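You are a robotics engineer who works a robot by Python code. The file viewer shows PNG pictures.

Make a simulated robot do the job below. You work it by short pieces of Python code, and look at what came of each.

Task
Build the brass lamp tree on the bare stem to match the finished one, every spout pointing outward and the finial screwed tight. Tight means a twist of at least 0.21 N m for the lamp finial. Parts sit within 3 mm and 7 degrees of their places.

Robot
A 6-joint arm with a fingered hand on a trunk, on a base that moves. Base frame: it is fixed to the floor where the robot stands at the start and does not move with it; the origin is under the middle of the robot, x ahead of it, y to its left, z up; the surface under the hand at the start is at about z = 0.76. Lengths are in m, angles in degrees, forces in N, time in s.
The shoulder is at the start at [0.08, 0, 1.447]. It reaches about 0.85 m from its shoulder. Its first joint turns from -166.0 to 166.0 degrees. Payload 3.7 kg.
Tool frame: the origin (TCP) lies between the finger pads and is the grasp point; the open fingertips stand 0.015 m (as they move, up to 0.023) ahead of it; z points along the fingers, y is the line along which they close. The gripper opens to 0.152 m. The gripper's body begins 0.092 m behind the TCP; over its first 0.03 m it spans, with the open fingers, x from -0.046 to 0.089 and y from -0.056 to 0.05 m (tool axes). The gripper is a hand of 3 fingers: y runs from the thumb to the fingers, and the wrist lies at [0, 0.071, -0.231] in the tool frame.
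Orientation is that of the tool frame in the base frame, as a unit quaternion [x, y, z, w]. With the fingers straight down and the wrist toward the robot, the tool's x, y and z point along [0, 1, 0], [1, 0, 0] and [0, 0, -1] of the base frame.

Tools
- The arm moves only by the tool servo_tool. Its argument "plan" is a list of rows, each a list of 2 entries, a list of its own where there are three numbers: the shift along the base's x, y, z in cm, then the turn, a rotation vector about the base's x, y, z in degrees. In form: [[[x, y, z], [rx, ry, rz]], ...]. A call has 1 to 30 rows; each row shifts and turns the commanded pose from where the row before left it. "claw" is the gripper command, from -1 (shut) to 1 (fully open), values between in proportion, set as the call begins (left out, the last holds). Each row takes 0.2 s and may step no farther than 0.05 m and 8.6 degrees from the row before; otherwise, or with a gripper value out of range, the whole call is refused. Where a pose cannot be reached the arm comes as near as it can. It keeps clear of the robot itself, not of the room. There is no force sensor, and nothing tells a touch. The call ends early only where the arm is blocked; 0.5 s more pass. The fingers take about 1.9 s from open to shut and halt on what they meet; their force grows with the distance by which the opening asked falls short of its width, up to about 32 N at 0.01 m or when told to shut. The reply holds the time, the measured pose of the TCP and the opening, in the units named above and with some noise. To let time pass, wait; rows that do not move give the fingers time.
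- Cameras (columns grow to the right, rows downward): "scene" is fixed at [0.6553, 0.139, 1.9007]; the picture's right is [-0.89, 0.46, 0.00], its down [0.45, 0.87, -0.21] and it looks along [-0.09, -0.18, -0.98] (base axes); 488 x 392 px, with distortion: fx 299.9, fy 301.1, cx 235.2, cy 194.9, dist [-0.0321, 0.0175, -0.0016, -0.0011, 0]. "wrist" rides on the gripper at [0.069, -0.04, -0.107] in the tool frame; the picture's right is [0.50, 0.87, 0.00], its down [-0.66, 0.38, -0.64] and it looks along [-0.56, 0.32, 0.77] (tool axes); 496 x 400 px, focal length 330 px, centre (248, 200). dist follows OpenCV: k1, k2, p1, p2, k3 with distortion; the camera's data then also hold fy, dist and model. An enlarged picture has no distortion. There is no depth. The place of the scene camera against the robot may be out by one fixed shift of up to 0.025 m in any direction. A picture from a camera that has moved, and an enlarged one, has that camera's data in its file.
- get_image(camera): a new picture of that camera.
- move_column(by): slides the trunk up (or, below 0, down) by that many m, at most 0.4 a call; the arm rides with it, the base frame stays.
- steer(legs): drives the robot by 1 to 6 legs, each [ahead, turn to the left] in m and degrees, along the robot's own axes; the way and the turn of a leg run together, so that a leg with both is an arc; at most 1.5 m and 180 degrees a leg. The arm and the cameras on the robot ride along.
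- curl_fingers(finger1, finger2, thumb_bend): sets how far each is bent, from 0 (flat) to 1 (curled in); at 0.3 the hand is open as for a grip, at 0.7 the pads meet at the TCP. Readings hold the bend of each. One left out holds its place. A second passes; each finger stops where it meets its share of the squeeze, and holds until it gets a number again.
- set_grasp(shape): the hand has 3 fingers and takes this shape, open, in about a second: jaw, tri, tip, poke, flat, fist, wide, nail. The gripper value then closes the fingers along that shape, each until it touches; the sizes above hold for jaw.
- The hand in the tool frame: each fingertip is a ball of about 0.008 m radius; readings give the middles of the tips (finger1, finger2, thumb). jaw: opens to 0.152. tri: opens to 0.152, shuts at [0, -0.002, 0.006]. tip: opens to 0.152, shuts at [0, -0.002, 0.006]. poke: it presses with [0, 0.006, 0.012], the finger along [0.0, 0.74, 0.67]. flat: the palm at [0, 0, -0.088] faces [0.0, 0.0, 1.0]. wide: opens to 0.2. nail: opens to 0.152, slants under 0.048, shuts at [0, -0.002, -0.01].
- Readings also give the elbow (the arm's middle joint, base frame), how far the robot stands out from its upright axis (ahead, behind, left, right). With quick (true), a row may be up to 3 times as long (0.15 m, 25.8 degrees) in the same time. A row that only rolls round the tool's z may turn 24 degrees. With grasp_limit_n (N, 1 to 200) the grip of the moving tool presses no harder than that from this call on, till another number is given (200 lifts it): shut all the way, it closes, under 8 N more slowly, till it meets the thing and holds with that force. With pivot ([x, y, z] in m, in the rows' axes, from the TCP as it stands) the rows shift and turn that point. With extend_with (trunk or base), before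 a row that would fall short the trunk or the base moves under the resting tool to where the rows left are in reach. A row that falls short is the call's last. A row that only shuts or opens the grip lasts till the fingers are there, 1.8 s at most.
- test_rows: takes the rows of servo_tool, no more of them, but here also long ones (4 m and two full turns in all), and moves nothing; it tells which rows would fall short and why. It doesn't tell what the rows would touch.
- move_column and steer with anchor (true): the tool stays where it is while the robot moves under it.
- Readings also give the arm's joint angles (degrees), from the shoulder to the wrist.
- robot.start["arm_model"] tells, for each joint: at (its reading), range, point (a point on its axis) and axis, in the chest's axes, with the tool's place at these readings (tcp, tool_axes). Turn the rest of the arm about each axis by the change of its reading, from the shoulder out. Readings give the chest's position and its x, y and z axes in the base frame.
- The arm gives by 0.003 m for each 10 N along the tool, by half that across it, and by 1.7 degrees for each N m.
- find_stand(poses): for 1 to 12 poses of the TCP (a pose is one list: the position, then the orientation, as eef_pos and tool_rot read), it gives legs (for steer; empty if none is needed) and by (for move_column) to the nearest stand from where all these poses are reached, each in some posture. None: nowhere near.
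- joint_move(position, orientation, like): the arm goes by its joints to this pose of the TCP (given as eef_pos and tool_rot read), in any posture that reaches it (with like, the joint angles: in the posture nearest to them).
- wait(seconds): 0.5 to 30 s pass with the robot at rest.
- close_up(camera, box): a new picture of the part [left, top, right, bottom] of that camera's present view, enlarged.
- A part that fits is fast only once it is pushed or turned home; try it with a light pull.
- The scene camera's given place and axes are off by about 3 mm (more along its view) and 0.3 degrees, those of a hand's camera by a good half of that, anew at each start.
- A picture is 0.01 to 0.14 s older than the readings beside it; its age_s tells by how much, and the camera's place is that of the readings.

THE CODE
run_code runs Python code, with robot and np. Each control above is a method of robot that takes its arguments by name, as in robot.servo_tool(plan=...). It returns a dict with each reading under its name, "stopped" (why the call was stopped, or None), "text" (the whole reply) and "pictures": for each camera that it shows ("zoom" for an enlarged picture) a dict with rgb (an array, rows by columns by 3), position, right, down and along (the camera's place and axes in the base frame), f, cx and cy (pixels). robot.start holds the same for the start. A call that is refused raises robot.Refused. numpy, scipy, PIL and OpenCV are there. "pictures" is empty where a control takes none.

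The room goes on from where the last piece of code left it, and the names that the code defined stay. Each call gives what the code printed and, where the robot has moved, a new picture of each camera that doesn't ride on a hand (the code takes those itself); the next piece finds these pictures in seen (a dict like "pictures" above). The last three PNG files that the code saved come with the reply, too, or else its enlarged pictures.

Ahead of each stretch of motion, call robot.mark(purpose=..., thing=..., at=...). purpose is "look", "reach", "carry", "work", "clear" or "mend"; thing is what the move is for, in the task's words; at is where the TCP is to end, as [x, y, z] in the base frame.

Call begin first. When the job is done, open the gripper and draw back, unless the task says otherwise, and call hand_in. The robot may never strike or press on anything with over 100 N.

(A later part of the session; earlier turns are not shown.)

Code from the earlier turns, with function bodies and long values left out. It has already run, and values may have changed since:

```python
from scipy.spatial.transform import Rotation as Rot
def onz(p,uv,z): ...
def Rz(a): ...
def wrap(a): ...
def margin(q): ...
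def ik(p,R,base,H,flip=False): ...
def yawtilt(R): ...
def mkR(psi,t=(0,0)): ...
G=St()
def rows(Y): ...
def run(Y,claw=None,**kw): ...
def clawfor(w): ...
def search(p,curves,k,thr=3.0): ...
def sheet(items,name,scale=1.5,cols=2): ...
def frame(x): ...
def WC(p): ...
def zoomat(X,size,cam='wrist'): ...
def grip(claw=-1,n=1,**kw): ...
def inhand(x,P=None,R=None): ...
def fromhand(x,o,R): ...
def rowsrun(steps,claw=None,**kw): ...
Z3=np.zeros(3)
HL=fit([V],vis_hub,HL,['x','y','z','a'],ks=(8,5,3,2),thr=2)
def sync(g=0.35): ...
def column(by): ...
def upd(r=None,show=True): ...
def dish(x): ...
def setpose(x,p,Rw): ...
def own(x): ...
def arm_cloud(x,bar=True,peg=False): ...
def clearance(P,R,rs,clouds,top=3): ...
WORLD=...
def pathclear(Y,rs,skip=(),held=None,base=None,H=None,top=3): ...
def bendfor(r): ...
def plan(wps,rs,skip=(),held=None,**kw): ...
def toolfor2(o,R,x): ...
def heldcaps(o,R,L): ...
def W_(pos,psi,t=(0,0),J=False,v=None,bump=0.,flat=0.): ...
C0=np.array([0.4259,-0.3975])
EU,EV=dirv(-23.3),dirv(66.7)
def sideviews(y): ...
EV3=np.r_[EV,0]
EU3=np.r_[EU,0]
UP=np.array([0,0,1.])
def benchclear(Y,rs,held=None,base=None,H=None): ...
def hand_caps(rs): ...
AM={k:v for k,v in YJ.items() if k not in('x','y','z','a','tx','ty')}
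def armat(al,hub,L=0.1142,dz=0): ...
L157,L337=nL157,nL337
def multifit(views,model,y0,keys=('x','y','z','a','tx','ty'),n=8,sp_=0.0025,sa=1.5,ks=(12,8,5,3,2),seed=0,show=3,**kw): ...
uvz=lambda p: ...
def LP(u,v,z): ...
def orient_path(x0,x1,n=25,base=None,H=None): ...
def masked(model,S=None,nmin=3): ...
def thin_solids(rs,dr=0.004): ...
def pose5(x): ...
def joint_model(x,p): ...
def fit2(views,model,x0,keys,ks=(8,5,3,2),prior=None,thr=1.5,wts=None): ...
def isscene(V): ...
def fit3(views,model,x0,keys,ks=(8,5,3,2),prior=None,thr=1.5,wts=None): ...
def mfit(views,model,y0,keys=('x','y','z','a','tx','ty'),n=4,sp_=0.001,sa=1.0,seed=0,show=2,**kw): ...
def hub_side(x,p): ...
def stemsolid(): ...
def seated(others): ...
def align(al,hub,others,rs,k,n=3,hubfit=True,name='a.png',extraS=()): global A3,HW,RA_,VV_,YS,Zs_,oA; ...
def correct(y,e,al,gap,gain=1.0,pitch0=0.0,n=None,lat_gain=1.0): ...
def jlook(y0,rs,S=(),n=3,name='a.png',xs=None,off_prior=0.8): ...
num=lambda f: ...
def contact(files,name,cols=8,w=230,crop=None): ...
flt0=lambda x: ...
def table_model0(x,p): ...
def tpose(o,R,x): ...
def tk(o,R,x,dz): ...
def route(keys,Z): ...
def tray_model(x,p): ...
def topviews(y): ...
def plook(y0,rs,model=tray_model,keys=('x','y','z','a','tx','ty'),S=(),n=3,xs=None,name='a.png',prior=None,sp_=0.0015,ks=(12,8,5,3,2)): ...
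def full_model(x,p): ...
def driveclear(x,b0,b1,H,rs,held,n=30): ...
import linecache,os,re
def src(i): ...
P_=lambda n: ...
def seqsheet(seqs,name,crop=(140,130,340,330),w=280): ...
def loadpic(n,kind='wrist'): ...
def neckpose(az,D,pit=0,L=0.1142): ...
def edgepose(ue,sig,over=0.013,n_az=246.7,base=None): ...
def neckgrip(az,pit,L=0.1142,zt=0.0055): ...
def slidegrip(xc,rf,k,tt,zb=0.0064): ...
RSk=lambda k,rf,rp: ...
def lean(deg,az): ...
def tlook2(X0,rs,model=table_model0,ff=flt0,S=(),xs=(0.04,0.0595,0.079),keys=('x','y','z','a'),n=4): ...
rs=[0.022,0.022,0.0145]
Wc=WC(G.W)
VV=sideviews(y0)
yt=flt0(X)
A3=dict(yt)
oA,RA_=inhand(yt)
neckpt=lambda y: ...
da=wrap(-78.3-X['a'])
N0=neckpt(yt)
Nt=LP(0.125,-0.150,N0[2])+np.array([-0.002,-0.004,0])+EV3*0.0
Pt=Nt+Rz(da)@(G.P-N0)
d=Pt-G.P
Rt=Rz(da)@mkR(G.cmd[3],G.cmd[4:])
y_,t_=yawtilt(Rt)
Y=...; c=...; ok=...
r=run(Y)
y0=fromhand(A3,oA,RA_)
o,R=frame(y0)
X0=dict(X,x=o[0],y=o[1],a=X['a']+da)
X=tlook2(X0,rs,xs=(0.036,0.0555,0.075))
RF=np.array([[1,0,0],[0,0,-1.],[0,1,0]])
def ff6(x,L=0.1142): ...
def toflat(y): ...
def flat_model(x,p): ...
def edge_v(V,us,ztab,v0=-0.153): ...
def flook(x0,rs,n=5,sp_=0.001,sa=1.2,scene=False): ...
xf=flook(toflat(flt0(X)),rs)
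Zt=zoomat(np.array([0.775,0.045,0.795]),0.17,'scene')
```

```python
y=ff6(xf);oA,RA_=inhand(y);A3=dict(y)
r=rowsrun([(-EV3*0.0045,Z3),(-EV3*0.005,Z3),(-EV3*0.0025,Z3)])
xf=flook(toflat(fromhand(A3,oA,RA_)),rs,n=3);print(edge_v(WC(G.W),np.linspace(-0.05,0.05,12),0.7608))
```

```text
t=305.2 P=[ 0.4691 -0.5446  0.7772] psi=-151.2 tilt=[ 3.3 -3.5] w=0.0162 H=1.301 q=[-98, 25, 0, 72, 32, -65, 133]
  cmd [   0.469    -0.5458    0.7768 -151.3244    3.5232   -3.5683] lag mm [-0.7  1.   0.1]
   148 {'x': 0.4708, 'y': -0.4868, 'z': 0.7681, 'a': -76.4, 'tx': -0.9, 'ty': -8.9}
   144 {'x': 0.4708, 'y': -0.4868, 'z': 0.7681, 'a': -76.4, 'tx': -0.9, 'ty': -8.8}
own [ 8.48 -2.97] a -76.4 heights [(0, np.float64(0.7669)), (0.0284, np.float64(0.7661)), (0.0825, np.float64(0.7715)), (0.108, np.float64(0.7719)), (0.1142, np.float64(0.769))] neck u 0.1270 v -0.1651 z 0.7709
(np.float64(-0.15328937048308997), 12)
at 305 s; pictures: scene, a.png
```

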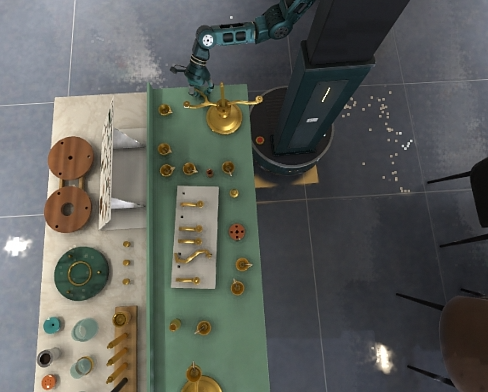

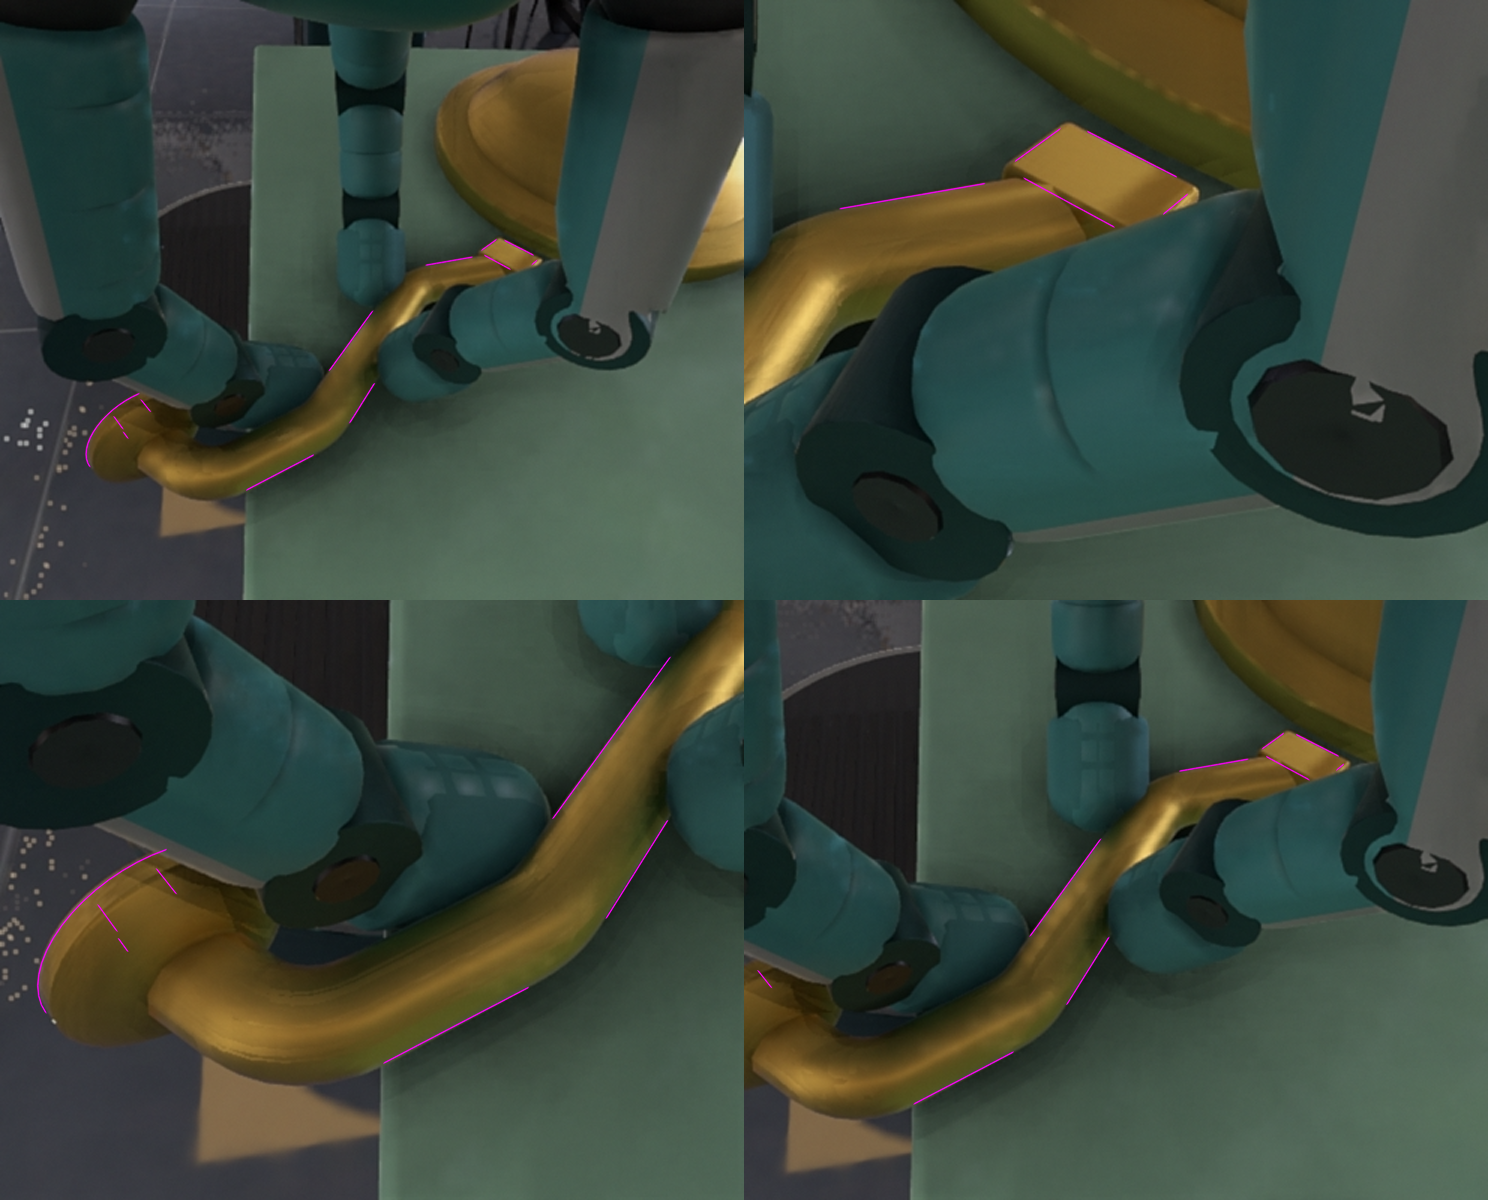

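```python
r=robot.curl_fingers(thumb_bend=bendfor(0.020));upd(r);print(r['bend'],r['fingertips']);rs=[0.022,0.022,0.02]
x0=dict(xf,tx=0,ty=0,z=0.7668);sh_=G.R@[0,-0.0015,0];x0['x']+=sh_[0];x0['y']+=sh_[1]
xf=flook(x0,rs,n=6);print(edge_v(WC(G.W),np.linspace(-0.05,0.05,12),0.7608))
```

```text
t=306.2 P=[ 0.4679 -0.5456  0.7786] psi=-151.3 tilt=[ 3.2 -3.5] w=0.0214 H=1.301 q=[-98, 25, 0, 72, 32, -65, 133]
[0.62, 0.62, 0.63] [[0.0196, 0.011, 0.0054], [-0.0188, 0.0109, 0.0064], [0.0005, -0.0184, 0.0049]]
   208 {'x': 0.4713, 'y': -0.4861, 'z': 0.7671, 'a': -76.1, 'tx': -0.6, 'ty': -0.9}
   172 {'x': 0.4717, 'y': -0.4862, 'z': 0.767, 'a': -76.4, 'tx': -0.6, 'ty': 0.7}
own [ 0.75 -0.81] a -76.1 heights [(0, np.float64(0.767)), (0.0284, np.float64(0.7672)), (0.0825, np.float64(0.7682)), (0.108, np.float64(0.7685)), (0.1142, np.float64(0.7683))] neck u 0.1279 v -0.1639 z 0.7684
(np.float64(-0.1537486059001124), 12)
at 306 s; pictures: scene, a.png
```

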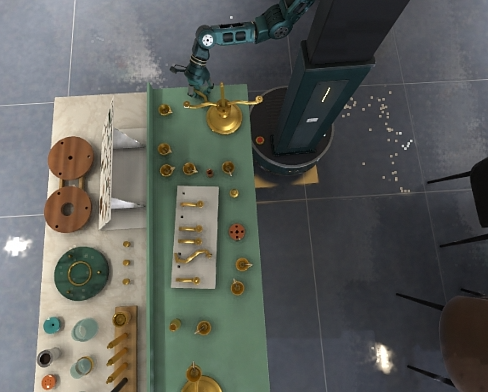

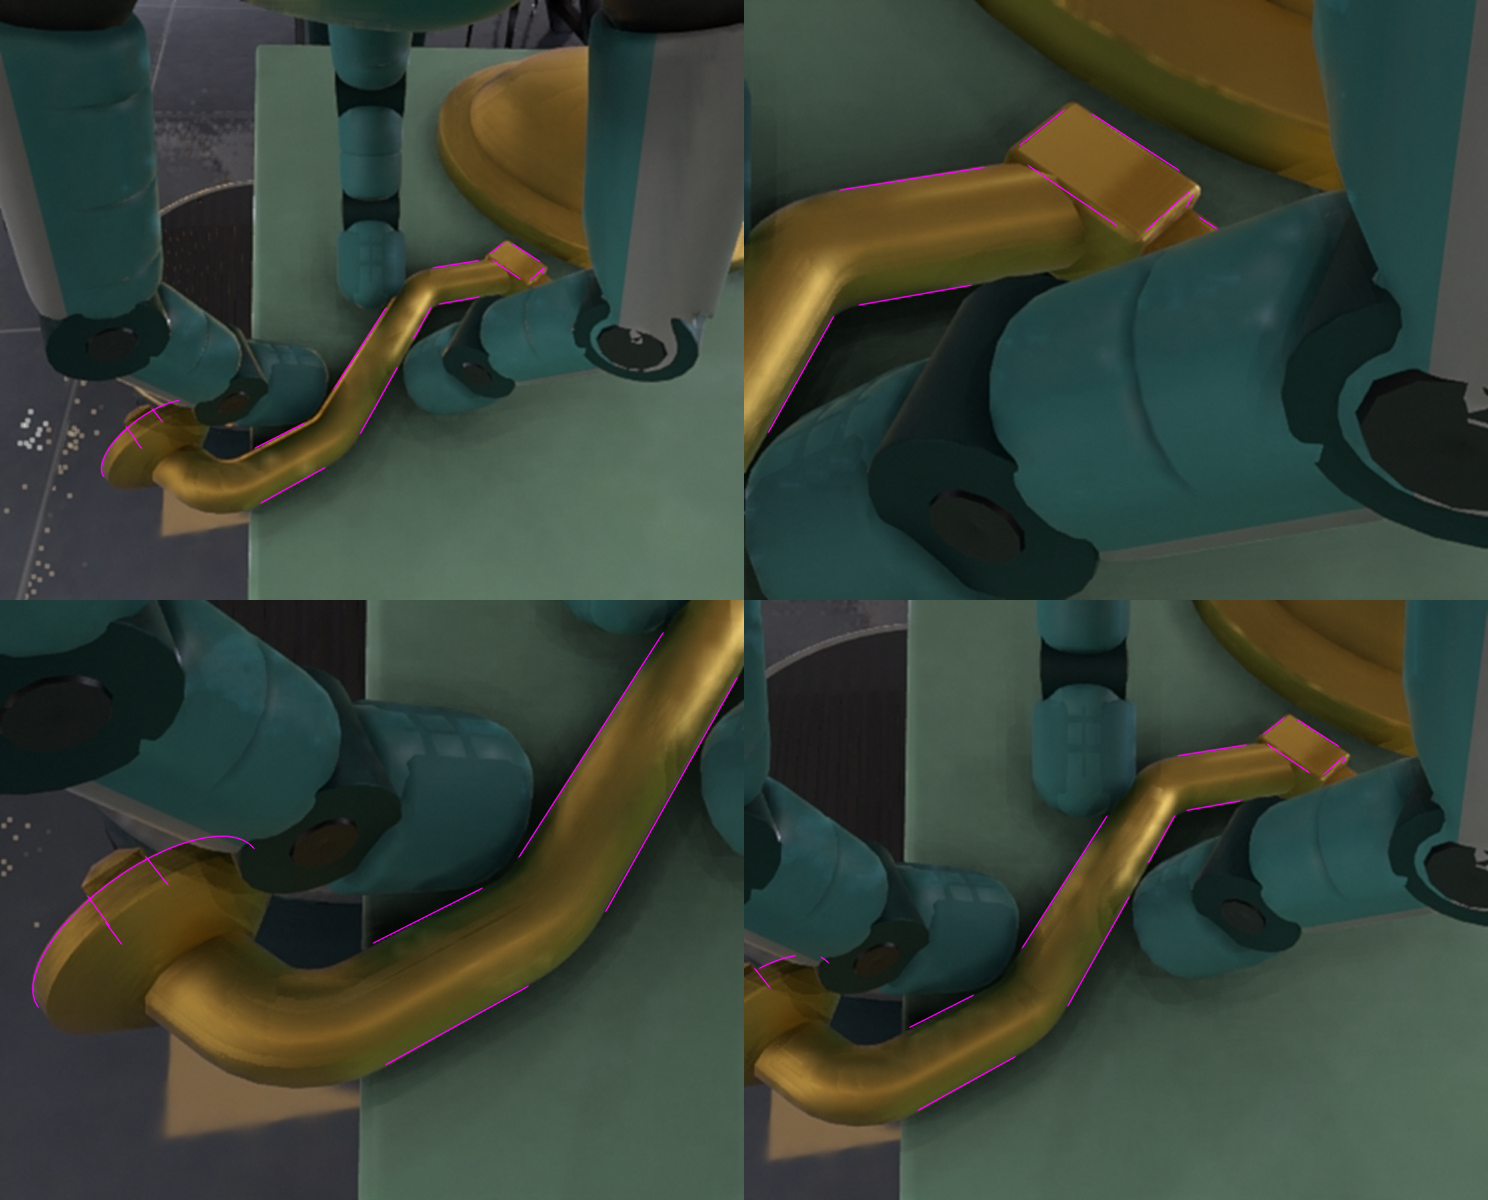

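```python
xe=dict(xf,tx=0,ty=0,z=0.7672);yE=ff6(xe);WORLD['a6']=arm_cloud(yE,peg=True)
oN,RN=neckgrip(234,14,zt=0.0065);Pn,psn,tn=toolfor2(oN,RN,yE);Rn=mkR(psn,tn);print(uvz(Pn),psn,tn,Rn.round(2))
for r_ in (0.026,0.013): print(r_,[(nm,round(((Pn+Rn@a)[:2]-C0)@EV+0.1537+r,4),round((Pn+Rn@a)[2]-0.7608,4)) for nm,a,b,r in hand_caps([r_]*3) if nm[-1]=='t'],clearance(Pn,Rn,[r_]*3,{'a6':WORLD['a6']},4))
for H in (0.98,1.02,1.06,1.1): print(H,[round(margin(ik(p,Rn,G.base,H))) for p in (Pn,Pn-Rn[:,2]*0.05,Pn+UP*0.03)],ik(Pn,Rn,G.base,H).round(0))
Hn=1.03;dH=Hn-G.H;Ppre=Pn-Rn[:,2]*0.05
x0=np.r_[G.cmd[:3]+UP*0.03-EV3*0.002,G.cmd[3:]];x1=np.r_[Ppre-UP*dH,psn,tn];Z=orient_path(x0,x1)
rs=[0.026]*3
keys=[(0,x0[:3]),(0.3,LP(0.10,-0.16,0.88)),(0.65,LP(0.095,-0.19,0.98)),(1,x1[:3])]
Y,ok,c=plan([W_(G.cmd[:3]+UP*0.012,G.cmd[3],G.cmd[4:],v=0.015),W_(x0[:3],x0[3],x0[4:],v=0.03)]+route(keys,Z),rs,wmax=8.4,blend=0.4);benchclear(Y[3:],rs)
Yc=np.array([np.r_[Ppre-UP*dH*(1-a),psn,tn] for a in np.linspace(0,1,15)]);pathclear(Yc,rs,(),None,H=Hn);benchclear(Yc[-1:],rs,H=Hn)
print(robot.test_rows(plan=rows(Y))['text'])
```

```text
u 0.1239 v -0.1690 z 0.7672 -98.10675588973425 [ 42.1043 -79.5439] [[ 0.27  0.38  0.88]
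 [-0.52 -0.72  0.47]
 [ 0.81 -0.59  0.  ]]
0.026 [('f1t', np.float64(-0.0172), np.float64(0.017)), ('f2t', np.float64(-0.0006), np.float64(-0.0195)), ('tht', np.float64(0.0108), np.float64(0.0217)), ('wrist', np.float64(-0.1108), np.float64(-0.0112))] [(7.6, 'thd', 'a6'), (7.9, 'f2d', 'a6'), (8.2, 'tht', 'a6'), (9.1, 'f1d', 'a6')]
0.013 [('f1t', np.float64(-0.0098), np.float64(0.0117)), ('f2t', np.float64(-0.0015), np.float64(-0.0065)), ('tht', np.float64(0.0043), np.float64(0.014)), ('wrist', np.float64(-0.1108), np.float64(-0.0112))] [(-3.9, 'thd', 'a6'), (-3.0, 'f2d', 'a6'), (-1.2, 'f1d', 'a6'), (-0.8, 'f1t', 'a6')]
0.98 [21, 17, 24] [-72.  23.   0.  84. 115. -94.  50.]
1.02 [18, 13, 21] [-72.  23.   0.  76. 114. -97.  42.]
1.06 [15, 9, 17] [ -72.   23.    0.   67.  113. -100.   34.]
1.1 [11, 6, 14] [ -72.   25.    0.   55.  111. -104.   24.]
rows 16 min margin 12.1 end margin 12.1 max joint step 8.8 max tilt 90.0
  clear mm [(0.9, 'a6', 'f2t', 1), (49.5, 'foot', 'f2m', 1), (65.3, 'L337', 'thp', 2)]
  bench (0.057, 'f1t', 0)
  clear mm [(17.0, 'a6', 'f2t', 13)]
  bench (0.037, 'tht', 0)
every row is in reach
fingertips at the last pose, as now bent (base frame): [[0.444, -0.64, 1.047], [0.433, -0.62, 1.016], [0.426, -0.609, 1.049]]
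at 306 s; pictures: scene
```

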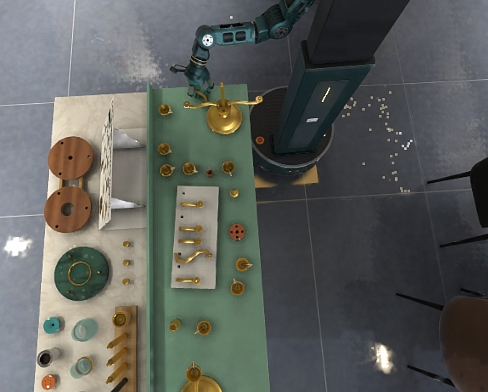

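```python
robot.mark(purpose='mend',thing='long brass arm',at=[float(v) for v in Pn])
k=3
r=run(Y[:k+1]);print(uvz(G.P))
r=run(Y[k:],claw=clawfor(0.036));sync();print(r['fingertips'])
Zs=zoomat(LP(0.10,-0.11,0.765),0.2,'scene')
xs_=mfit([Zs],masked(flat_model,seated([L337])),dict(xe,x=xe['x']+0.002,y=xe['y']+0.0035,z=0.766),keys=('x','y','a'),n=3)
print(uvz(neckpt(ff6(xs_))),xs_['sc'])
assert xs_['sc']>60 and abs(xs_['a']-xe['a'])<2
r=column(Hn-G.H)
xf=flook(dict(xe),rs,n=5,sp_=0.002)
```

```text
t=307.4 P=[ 0.4613 -0.5627  0.8338] psi=-143.5 tilt=[ 7.2 -6.4] w=0.0245 H=1.301 q=[-92, 25, 0, 82, 41, -78, 127]
u 0.0979 v -0.1377 z 0.8338
t=310.4 P=[ 0.4293 -0.6247  1.0369] psi=-98.4 tilt=[ 41.5 -79.7] w=0.0361 H=1.301 q=[-66, 19, 0, 80, 115, -102, 45]
  lag mm/deg [-0.1 -0.  -1.1] [-0.29 -0.62 -0.24]
[[0.0228, 0.0127, 0.0061], [-0.0227, 0.0129, 0.0058], [0.0003, -0.0263, 0.0063]]
   77 {'x': 0.4732, 'y': -0.4847, 'a': -76.3}
   76 {'x': 0.4732, 'y': -0.4847, 'a': -76.3}
u 0.1288 v -0.1621 z 0.7660 77.06662090652532
t=314.3 P=[ 0.4284 -0.6235  0.7678] psi=-98.3 tilt=[ 41.5 -79.5] w=0.0361 H=1.030 q=[-66, 19, 0, 80, 115, -102, 45]
  lag mm/deg [0.1 1.3 0.5] [-0.08 -0.32  0.09]
   331 {'x': 0.4727, 'y': -0.4867, 'z': 0.7654, 'a': -76.2, 'tx': -0.1, 'ty': 0.3}
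   322 {'x': 0.4728, 'y': -0.4865, 'z': 0.7653, 'a': -76.3, 'tx': -0.2, 'ty': 0.4}
own [-0.29 -0.05] a -76.2 heights [(0, np.float64(0.7654)), (0.0284, np.float64(0.7655)), (0.0825, np.float64(0.7655)), (0.108, np.float64(0.7655)), (0.1142, np.float64(0.7656))] neck u 0.1293 v -0.1640 z 0.7655
at 314 s; pictures: scene, a.png
```

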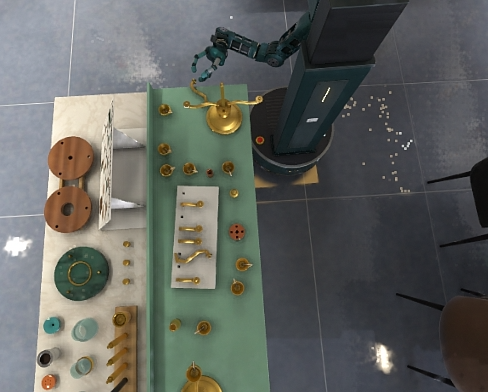

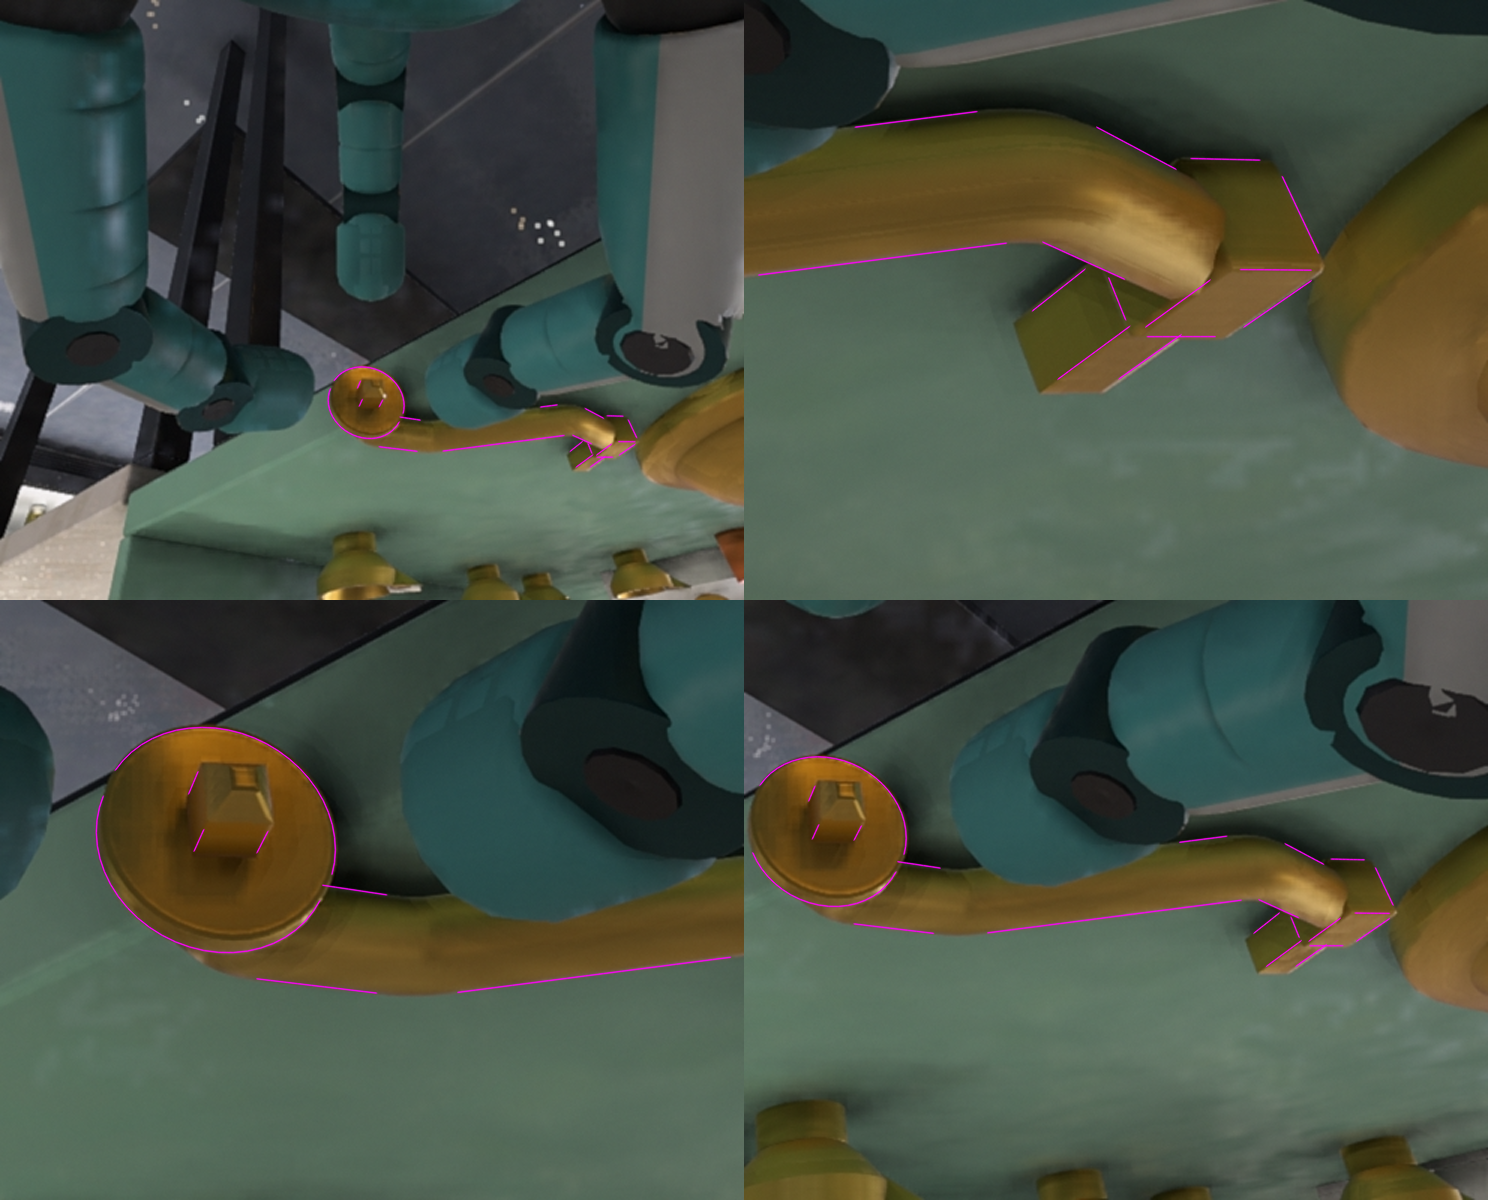

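```python
yE=ff6(xf);oN,RN=neckgrip(234,14,zt=0.0075);Pn,psn,tn=toolfor2(oN,RN,yE);Rn=mkR(psn,tn)
d=Pn-G.P;da=G.R[:,2]*(d@G.R[:,2]);dl=d-da;rv=Rot.from_matrix(Rn@G.R.T).as_rotvec(degrees=True);print(d,dl,rv)
r=rowsrun([(dl*0.6+da*0.2,rv*0.6),(dl*0.4+da*0.3,rv*0.4),(da*0.27,Z3),(da*0.16,Z3),(da*0.07,Z3)])
xf=flook(xf,rs,n=3);y=ff6(xf);print('neck in tool',G.R.T@(neckpt(y)-G.P),'dish',G.R.T@(dish(y)-G.P),r['fingertips'])
```

```text
[ 0.0447  0.0208 -0.0022] [ 0.001  -0.002  -0.0019] [0.1005 0.0514 0.1876]
t=315.6 P=[ 0.4738 -0.6048  0.7648] psi=-98.0 tilt=[ 42.  -79.1] w=0.0361 H=1.030 q=[-72, 23, 0, 74, 114, -98, 40]
  cmd [  0.4733  -0.6037   0.7649 -98.1785  41.9926 -79.454 ] lag mm [ 0.4 -0.6 -0. ]
   197 {'x': 0.4738, 'y': -0.4886, 'z': 0.7649, 'a': -76.8, 'tx': -0.2, 'ty': 0.7}
   135 {'x': 0.4754, 'y': -0.486, 'z': 0.7636, 'a': -78.4, 'tx': -1.3, 'ty': -0.4}
own [-0.7  -0.02] a -76.8 heights [(0, np.float64(0.765)), (0.0284, np.float64(0.7652)), (0.0825, np.float64(0.765)), (0.108, np.float64(0.7651)), (0.1142, np.float64(0.7654))] neck u 0.1299 v -0.1659 z 0.7652
neck in tool [ 0.0001 -0.0006  0.0068] dish [-0.0001 -0.0011 -0.0076] [[0.0228, 0.0127, 0.0061], [-0.0227, 0.0129, 0.0058], [0.0003, -0.0263, 0.0063]]
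at 316 s; pictures: scene, a.png
```

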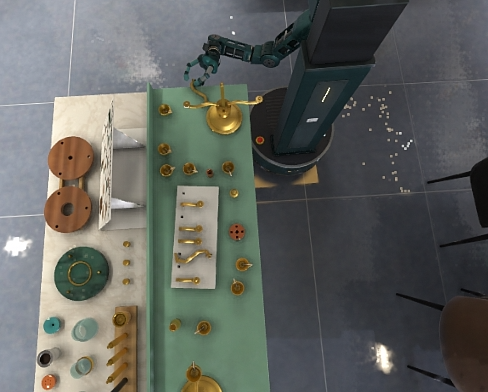

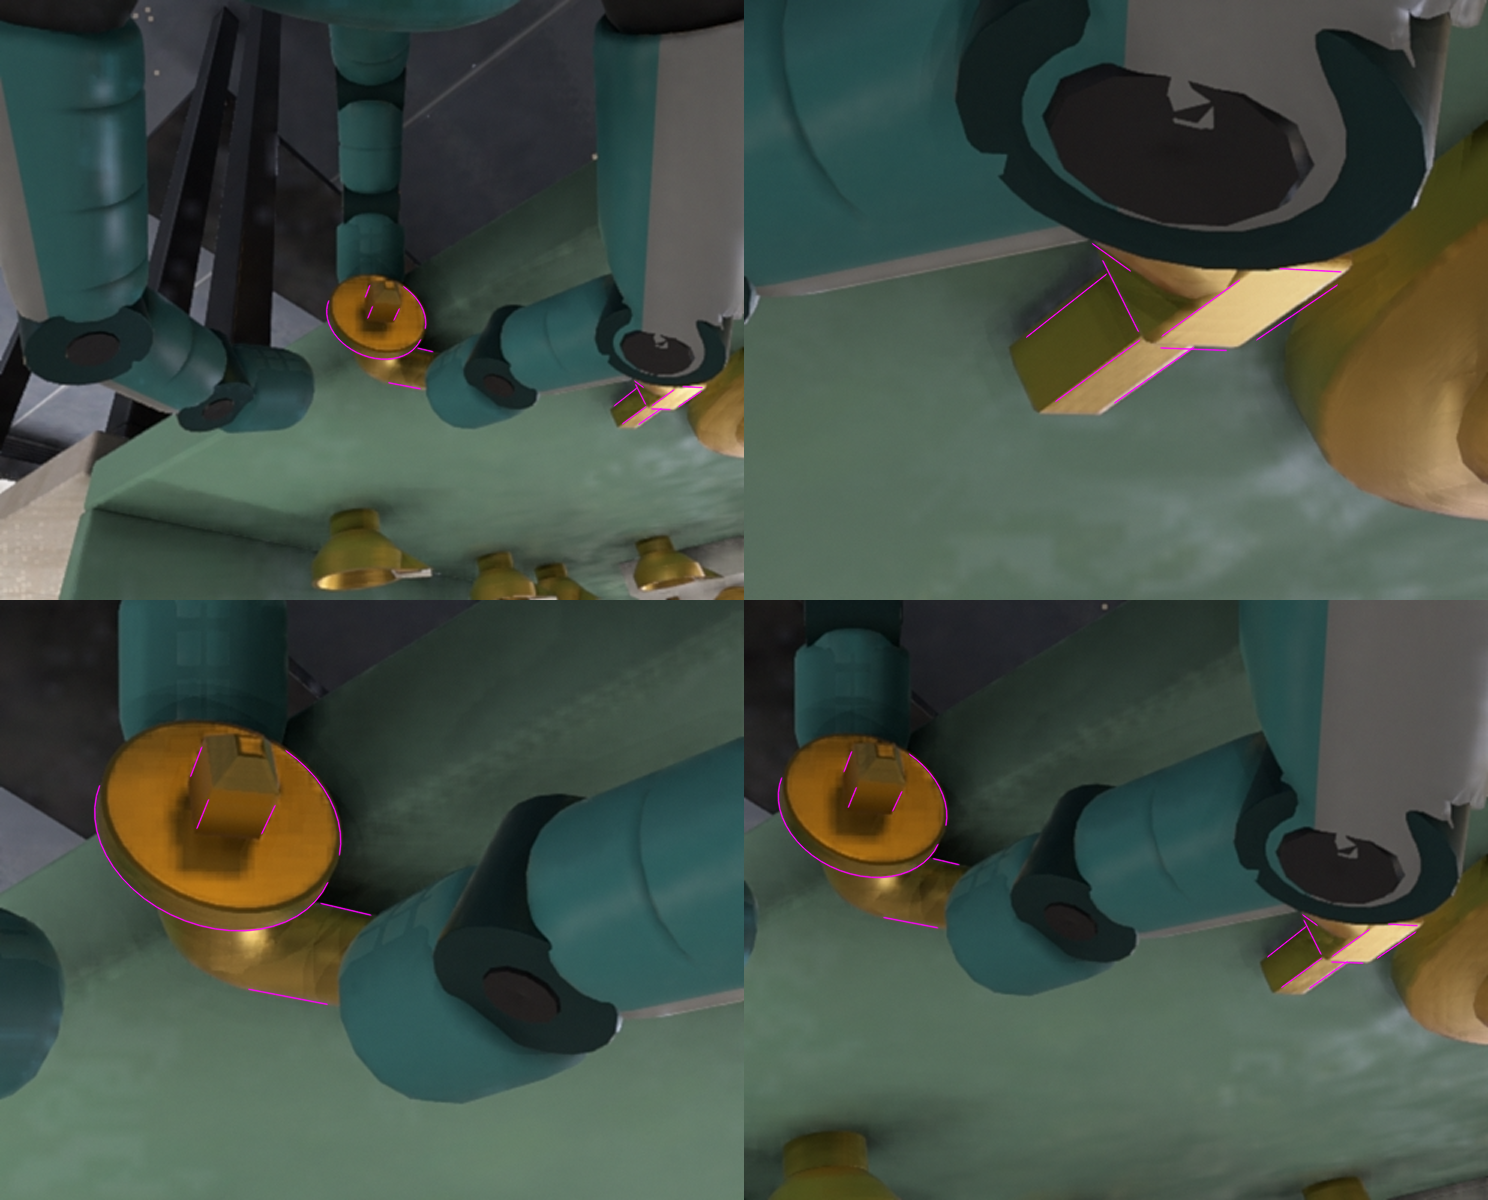

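```python
r=grip(-1);rs=[0.013]*3
xf=flook(xf,rs,n=6,sp_=0.0015,sa=2);y=ff6(xf)
def neckinfo(y):
    o,Rr=inhand(y);print('in tool: neck',(o+Rr@[y['L']-0.003,0,0.02]).round(4),'dish',(o+Rr@[y['L'],0,0.034]).round(4),'head',o.round(4),'az %.1f pitch %.1f roll %.1f'%(np.degrees(np.arctan2(-Rr[1,0],-Rr[0,0]))%360,np.degrees(np.arcsin(-Rr[2,0])),np.degrees(np.arcsin(Rr[2,1]))),G.last['fingertips'])
neckinfo(y)
```

```text
t=317.1 P=[ 0.4739 -0.6047  0.7649] psi=-98.0 tilt=[ 42.  -79.2] w=0.0127 H=1.030 q=[-72, 23, 0, 74, 114, -98, 40]
tips [[0.0104, 0.0056, 0.0067], [-0.0124, 0.0068, 0.0062], [-0.0001, -0.0178, 0.0061]] bend [0.68, 0.67, 0.65]
   209 {'x': 0.4735, 'y': -0.4886, 'z': 0.7649, 'a': -76.6, 'tx': -0.2, 'ty': 0.2}
   203 {'x': 0.4735, 'y': -0.4887, 'z': 0.7649, 'a': -76.6, 'tx': -0.2, 'ty': 0.2}
own [-0.23 -0.17] a -76.6 heights [(0, np.float64(0.7649)), (0.0284, np.float64(0.7651)), (0.0825, np.float64(0.7652)), (0.108, np.float64(0.7653)), (0.1142, np.float64(0.7654))] neck u 0.1301 v -0.1658 z 0.7653
in tool: neck [ 0.0003 -0.0003  0.0067] dish [-0.0001 -0.0008 -0.0076] head [-0.0601 -0.0833  0.054 ] az 234.0 pitch 14.5 roll -0.1 [[0.0104, 0.0056, 0.0067], [-0.0124, 0.0068, 0.0062], [-0.0001, -0.0178, 0.0061]]
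at 317 s; pictures: scene, a.png
```

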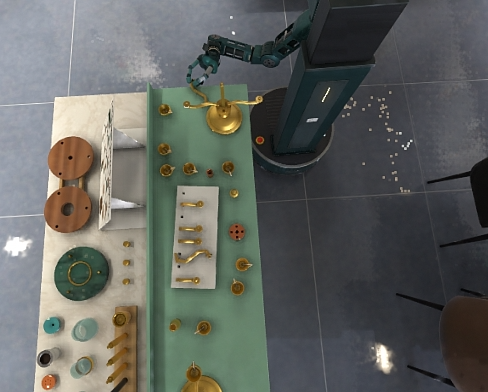

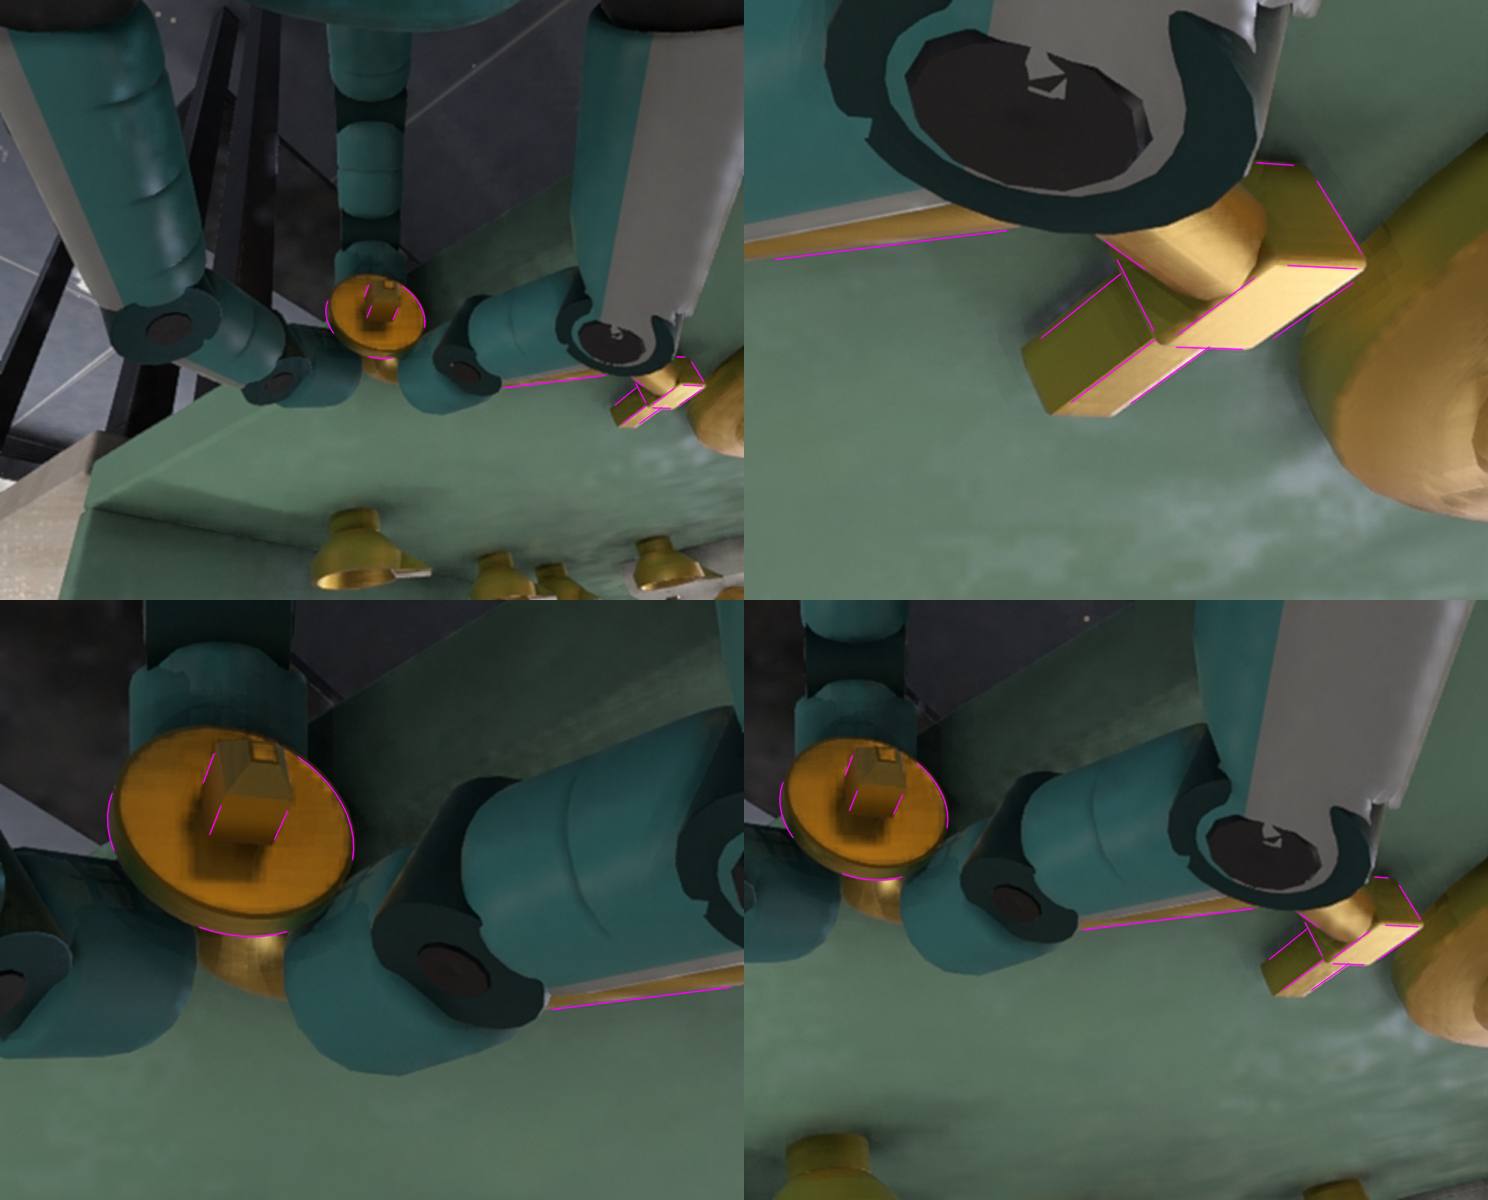

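```python
A3=dict(y);oA,RA_=inhand(y);WORLD.pop('a6',None);rs=[0.012,0.014,0.018]
robot.mark(purpose='carry',thing='long brass arm',at=[float(v) for v in toolfor2(oA,RA_,armat(245.7,HL))[0]])
r=rowsrun([(UP*0.003,Z3),(UP*0.006,Z3),(UP*0.008,Z3),(UP*0.004,Z3)])
xf=flook(toflat(fromhand(A3,oA,RA_)),rs,n=6,sp_=0.0015,sa=2);y=ff6(xf);neckinfo(y)
```

```text
t=318.3 P=[ 0.4737 -0.6014  0.7846] psi=-98.1 tilt=[ 42.4 -79.3] w=0.0132 H=1.030 q=[-72, 23, 0, 78, 114, -96, 44]
  cmd [  0.4733  -0.6037   0.7859 -98.1785  41.9926 -79.454 ] lag mm [ 0.9  2.4 -0.6]
   101 {'x': 0.4741, 'y': -0.4871, 'z': 0.7853, 'a': -79.7, 'tx': -0.8, 'ty': -8.2}
   77 {'x': 0.4763, 'y': -0.4833, 'z': 0.7836, 'a': -79.6, 'tx': -1.5, 'ty': -6.8}
own [ 7.92 -2.25] a -79.7 heights [(0, np.float64(0.7842)), (0.0284, np.float64(0.7831)), (0.0825, np.float64(0.7877)), (0.108, np.float64(0.7878)), (0.1142, np.float64(0.7851))] neck u 0.1244 v -0.1668 z 0.7869
in tool: neck [ 0.0012 -0.0021  0.001 ] dish [-0.001  -0.0021 -0.0131] head [-0.0589 -0.0816  0.0542] az 231.5 pitch 18.0 roll -6.9 [[0.0062, 0.0041, 0.0042], [-0.0092, 0.0049, 0.005], [0.0007, -0.014, 0.0042]]
at 318 s; pictures: scene, a.png
```

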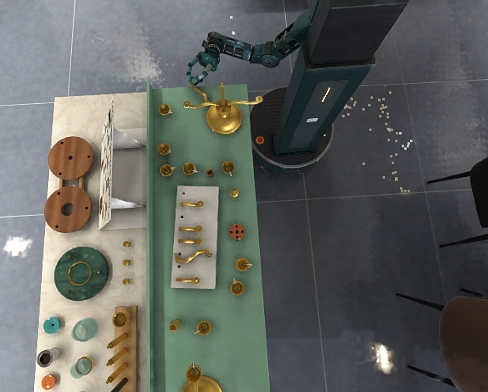

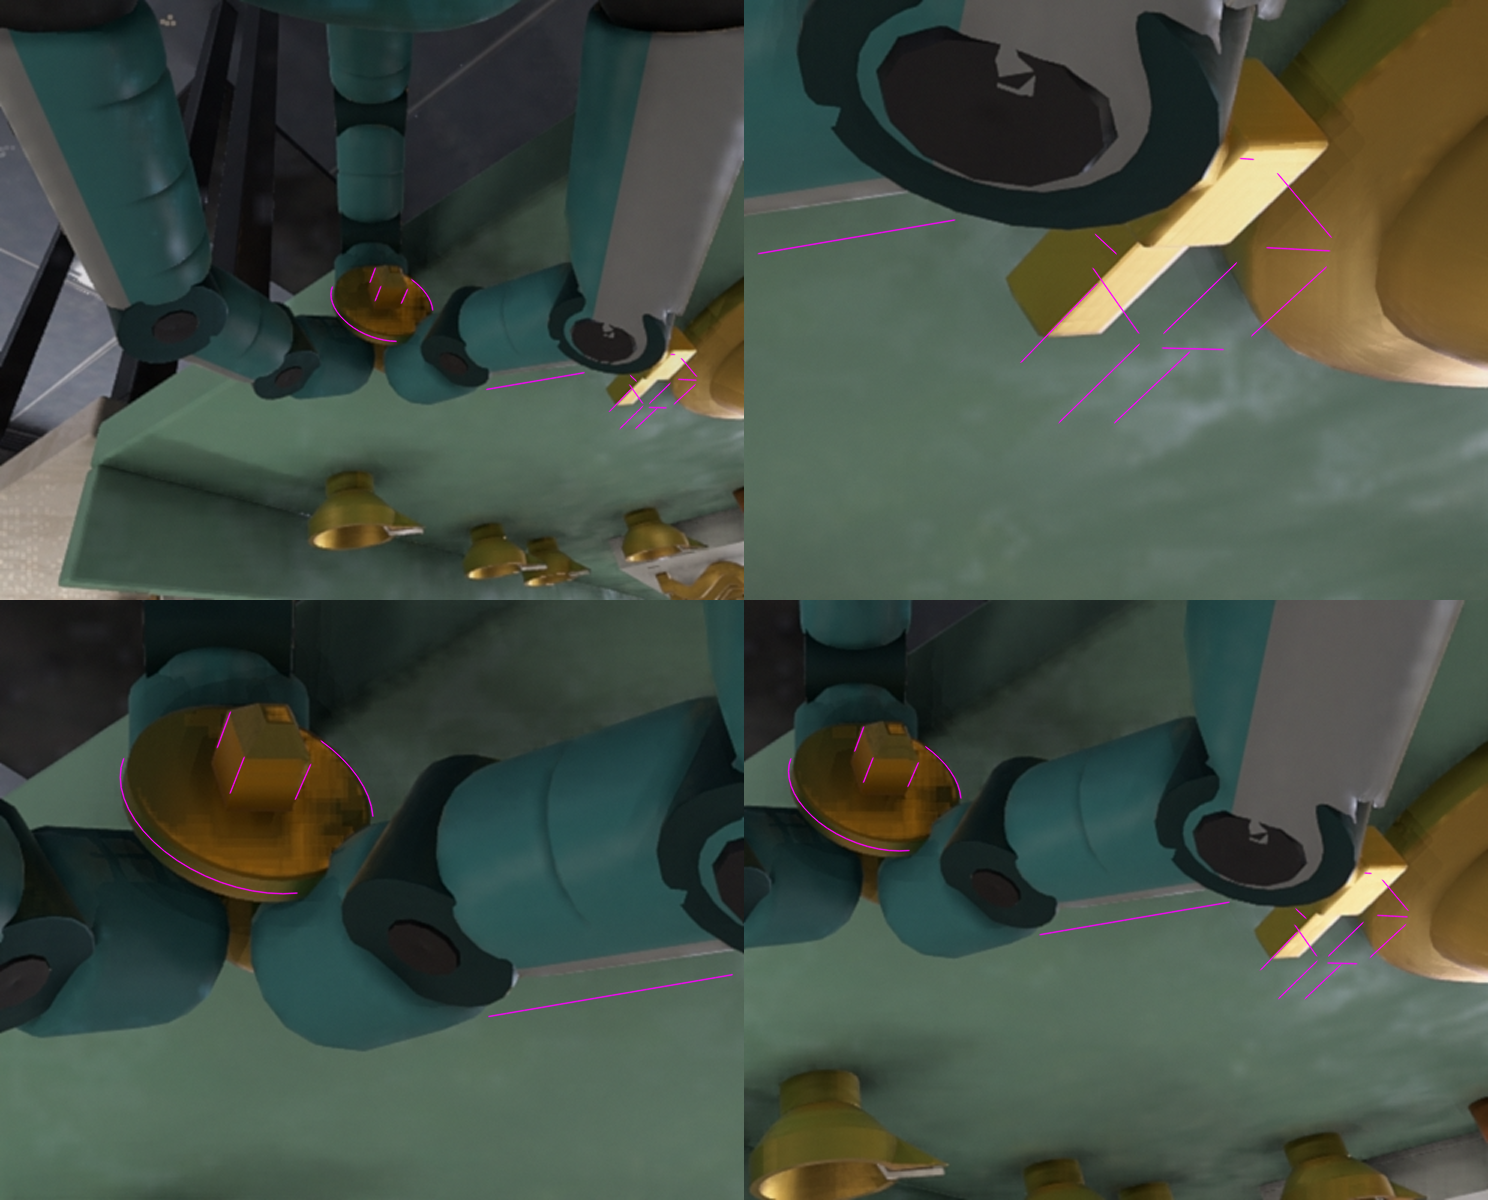

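```python
upd();rs=[0.008,0.0105,0.014]
def nmodel_for(y0):
    """rigid model whose frame sits at the neck and starts unturned (no gimbal trouble)"""
    o0,R0=frame(y0);N=o0+R0@[y0['L']*0.5,0,0.015]
    def to(x):
        o,R=frame(x);return dict(setpose(y0,o+R@(o0-N),R@R0),peg=y0.get('peg',1))
    def m(x,p):
        y=to(x)
        if 'vis' in x: y['vis']=to(x['vis'])
        return full_model(y,p)
    return m,to,dict(x=N[0],y=N[1],z=N[2],a=0.,tx=0.,ty=0.)
def neckviews(y):
    o,R=frame(y);return [zoomat(o+R@[0.004,0,-0.003],0.065),zoomat(o+R@[y['L'],0,0.034],0.05)]
def turnabout(y,rv_tool,d_tool=(0,0,0)):
    o,R=frame(y);c=o+R@[y['L']-0.003,0,0.022];Q=Rot.from_rotvec(G.R@np.array(rv_tool,float),degrees=True).as_matrix();return setpose(y,c+Q@(o-c)+G.R@np.array(d_tool,float),Q@R)
def nfit(views,y0,S,starts=((0,0,0),),ks=(14,9,6,4,3,2),wts=None):
    res=[]
    for rv in starts:
        y1=turnabout(y0,rv);m,to,x0=nmodel_for(y1)
        try: x=fit3(views,masked(m,S),x0,['x','y','z','a','tx','ty'],ks=ks,wts=wts,prior=dict(x=0.02,y=0.02,z=0.02))
        except Exception as e: continue
        res.append(dict(to(x),sc=x['sc']))
    res.sort(key=lambda t:-t['sc']);print('  scores',[round(t['sc']) for t in res[:5]]);return res[0]
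def nlook(y0,rs,S=(),starts=((0,0,0),(0,0,1.5),(0,0,-1.5),(1.5,0,0),(-1.5,0,0),(0,1.5,0),(0,-1.5,0)),name='a.png'):
    Wc=WC(G.W);VV=neckviews(y0);SS=thin_solids(rs,0.005)+list(S)
    y=nfit([Wc]+VV,y0,SS,starts);m=masked(full_model,SS);neckinfo(y)
    print('moved mm',((frame(y)[0]-frame(y0)[0])*1e3).round(1),'deg',Rot.from_matrix(frame(y)[1]@frame(y0)[1].T).as_rotvec(degrees=True).round(1),'own',own(y),'a',round(y['a']%360,1))
    if name: sheet([(V,m(y,V)) for V in [Wc]+VV],name,scale=1.3,cols=3)
    return y
y=nlook(turnabout(y,(0,0,-5.5)),rs)
```

```text
t=318.3 P=[ 0.4737 -0.6014  0.7846] psi=-98.1 tilt=[ 42.4 -79.3] w=0.0132 H=1.030 q=[-72, 23, 0, 78, 114, -96, 44]
  scores [110, 76, 75, 63, 63]
in tool: neck [-0.0001 -0.0018  0.0024] dish [-0.0013 -0.0018 -0.0118] head [-0.0681 -0.0782  0.0505] az 227.6 pitch 15.0 roll -3.6 [[0.0062, 0.0041, 0.0042], [-0.0092, 0.0049, 0.005], [0.0007, -0.014, 0.0042]]
moved mm [-4.8  1.1  0.1] deg [0.6 4.5 2.5] own [94.73 -9.99] a 289.6
at 318 s; pictures: a.png
```

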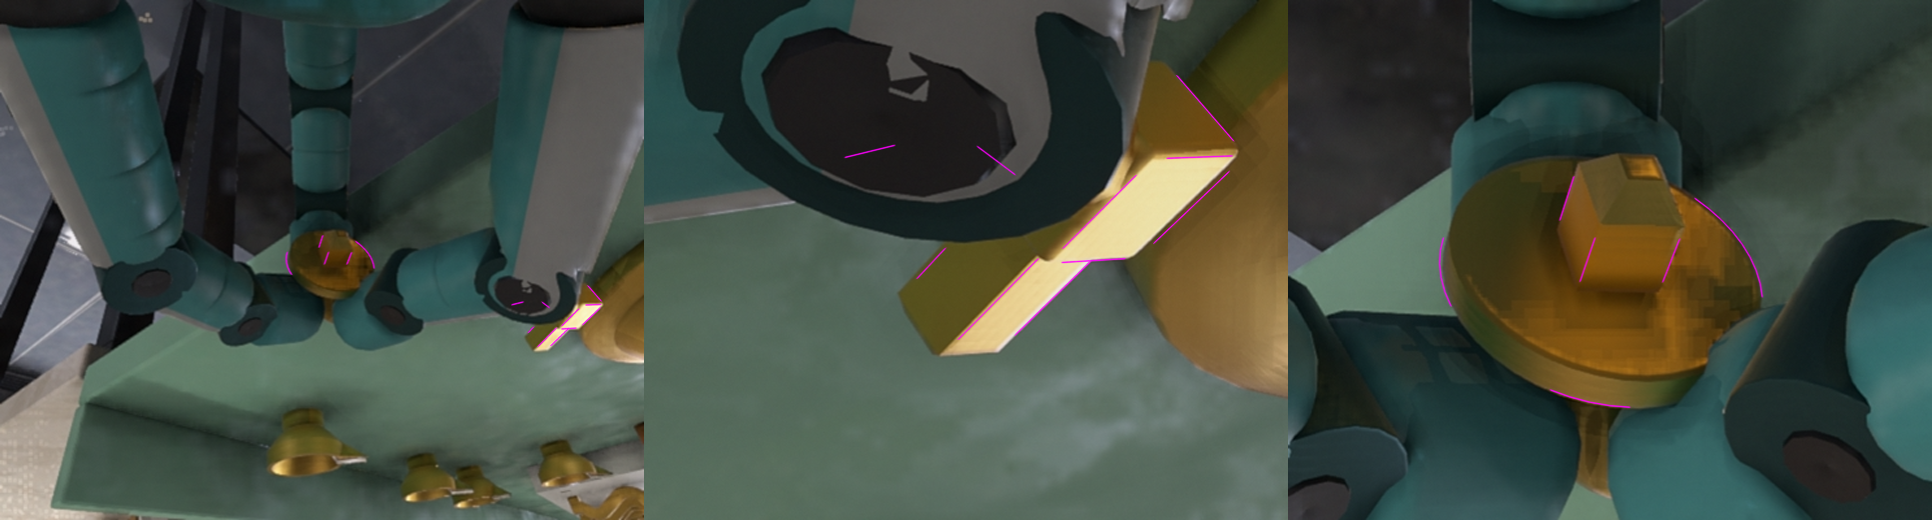

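```python
A3=dict(y);oA,RA_=inhand(y);held=heldcaps(oA,RA_,0.1142)
AL=245.7;Pf,psf,tf=toolfor2(oA,RA_,armat(AL,HL));print(uvz(Pf),psf,tf)
for H in (1.3,1.35,1.4,1.43): print(H,[round(margin(ik(Pf+UP*d,mkR(psf,tf),G.base,H))) for d in (0,0.04)])
dH=0.34
Yc=np.array([np.r_[G.P+UP*dH*a,G.psi,G.t] for a in np.linspace(0,1,25)]);c=pathclear(Yc,rs,(),held,H=G.H+dH)
assert c[0][0]>10
r=column(dH)
y=nlook(fromhand(A3,oA,RA_),rs)
```

```text
u -0.0033 v -0.1337 z 0.8823 -157.16599938004993 [15.1861 -2.8549]
1.3 [17, 12]
1.35 [24, 19]
1.4 [31, 25]
1.43 [35, 29]
  clear mm [(18.6, 'foot', 'held', 1), (38.5, 'L337', 'held', 7), (81.9, 'stem', 'held', 12)]
t=323.1 P=[ 0.474  -0.6031  1.1248] psi=-98.2 tilt=[ 42.1 -79.5] w=0.0127 H=1.368 q=[-72, 23, 0, 78, 114, -96, 44]
  lag mm/deg [ 0.7  1.1 -1.6] [0.11 0.3  0.11]
  scores [105, 102, 96, 59, 58]
in tool: neck [-0.0011 -0.0015  0.0041] dish [-0.002  -0.0013 -0.0102] head [-0.0705 -0.078   0.0499] az 227.1 pitch 13.7 roll -3.2 [[0.0062, 0.0041, 0.0042], [-0.0092, 0.0049, 0.005], [0.0007, -0.014, 0.0042]]
moved mm [-1.1  0.8 -2.1] deg [-0.6  0.3  1.2] own [ 94.22 -10.88] a 291.3
at 323 s; pictures: scene, a.png
```

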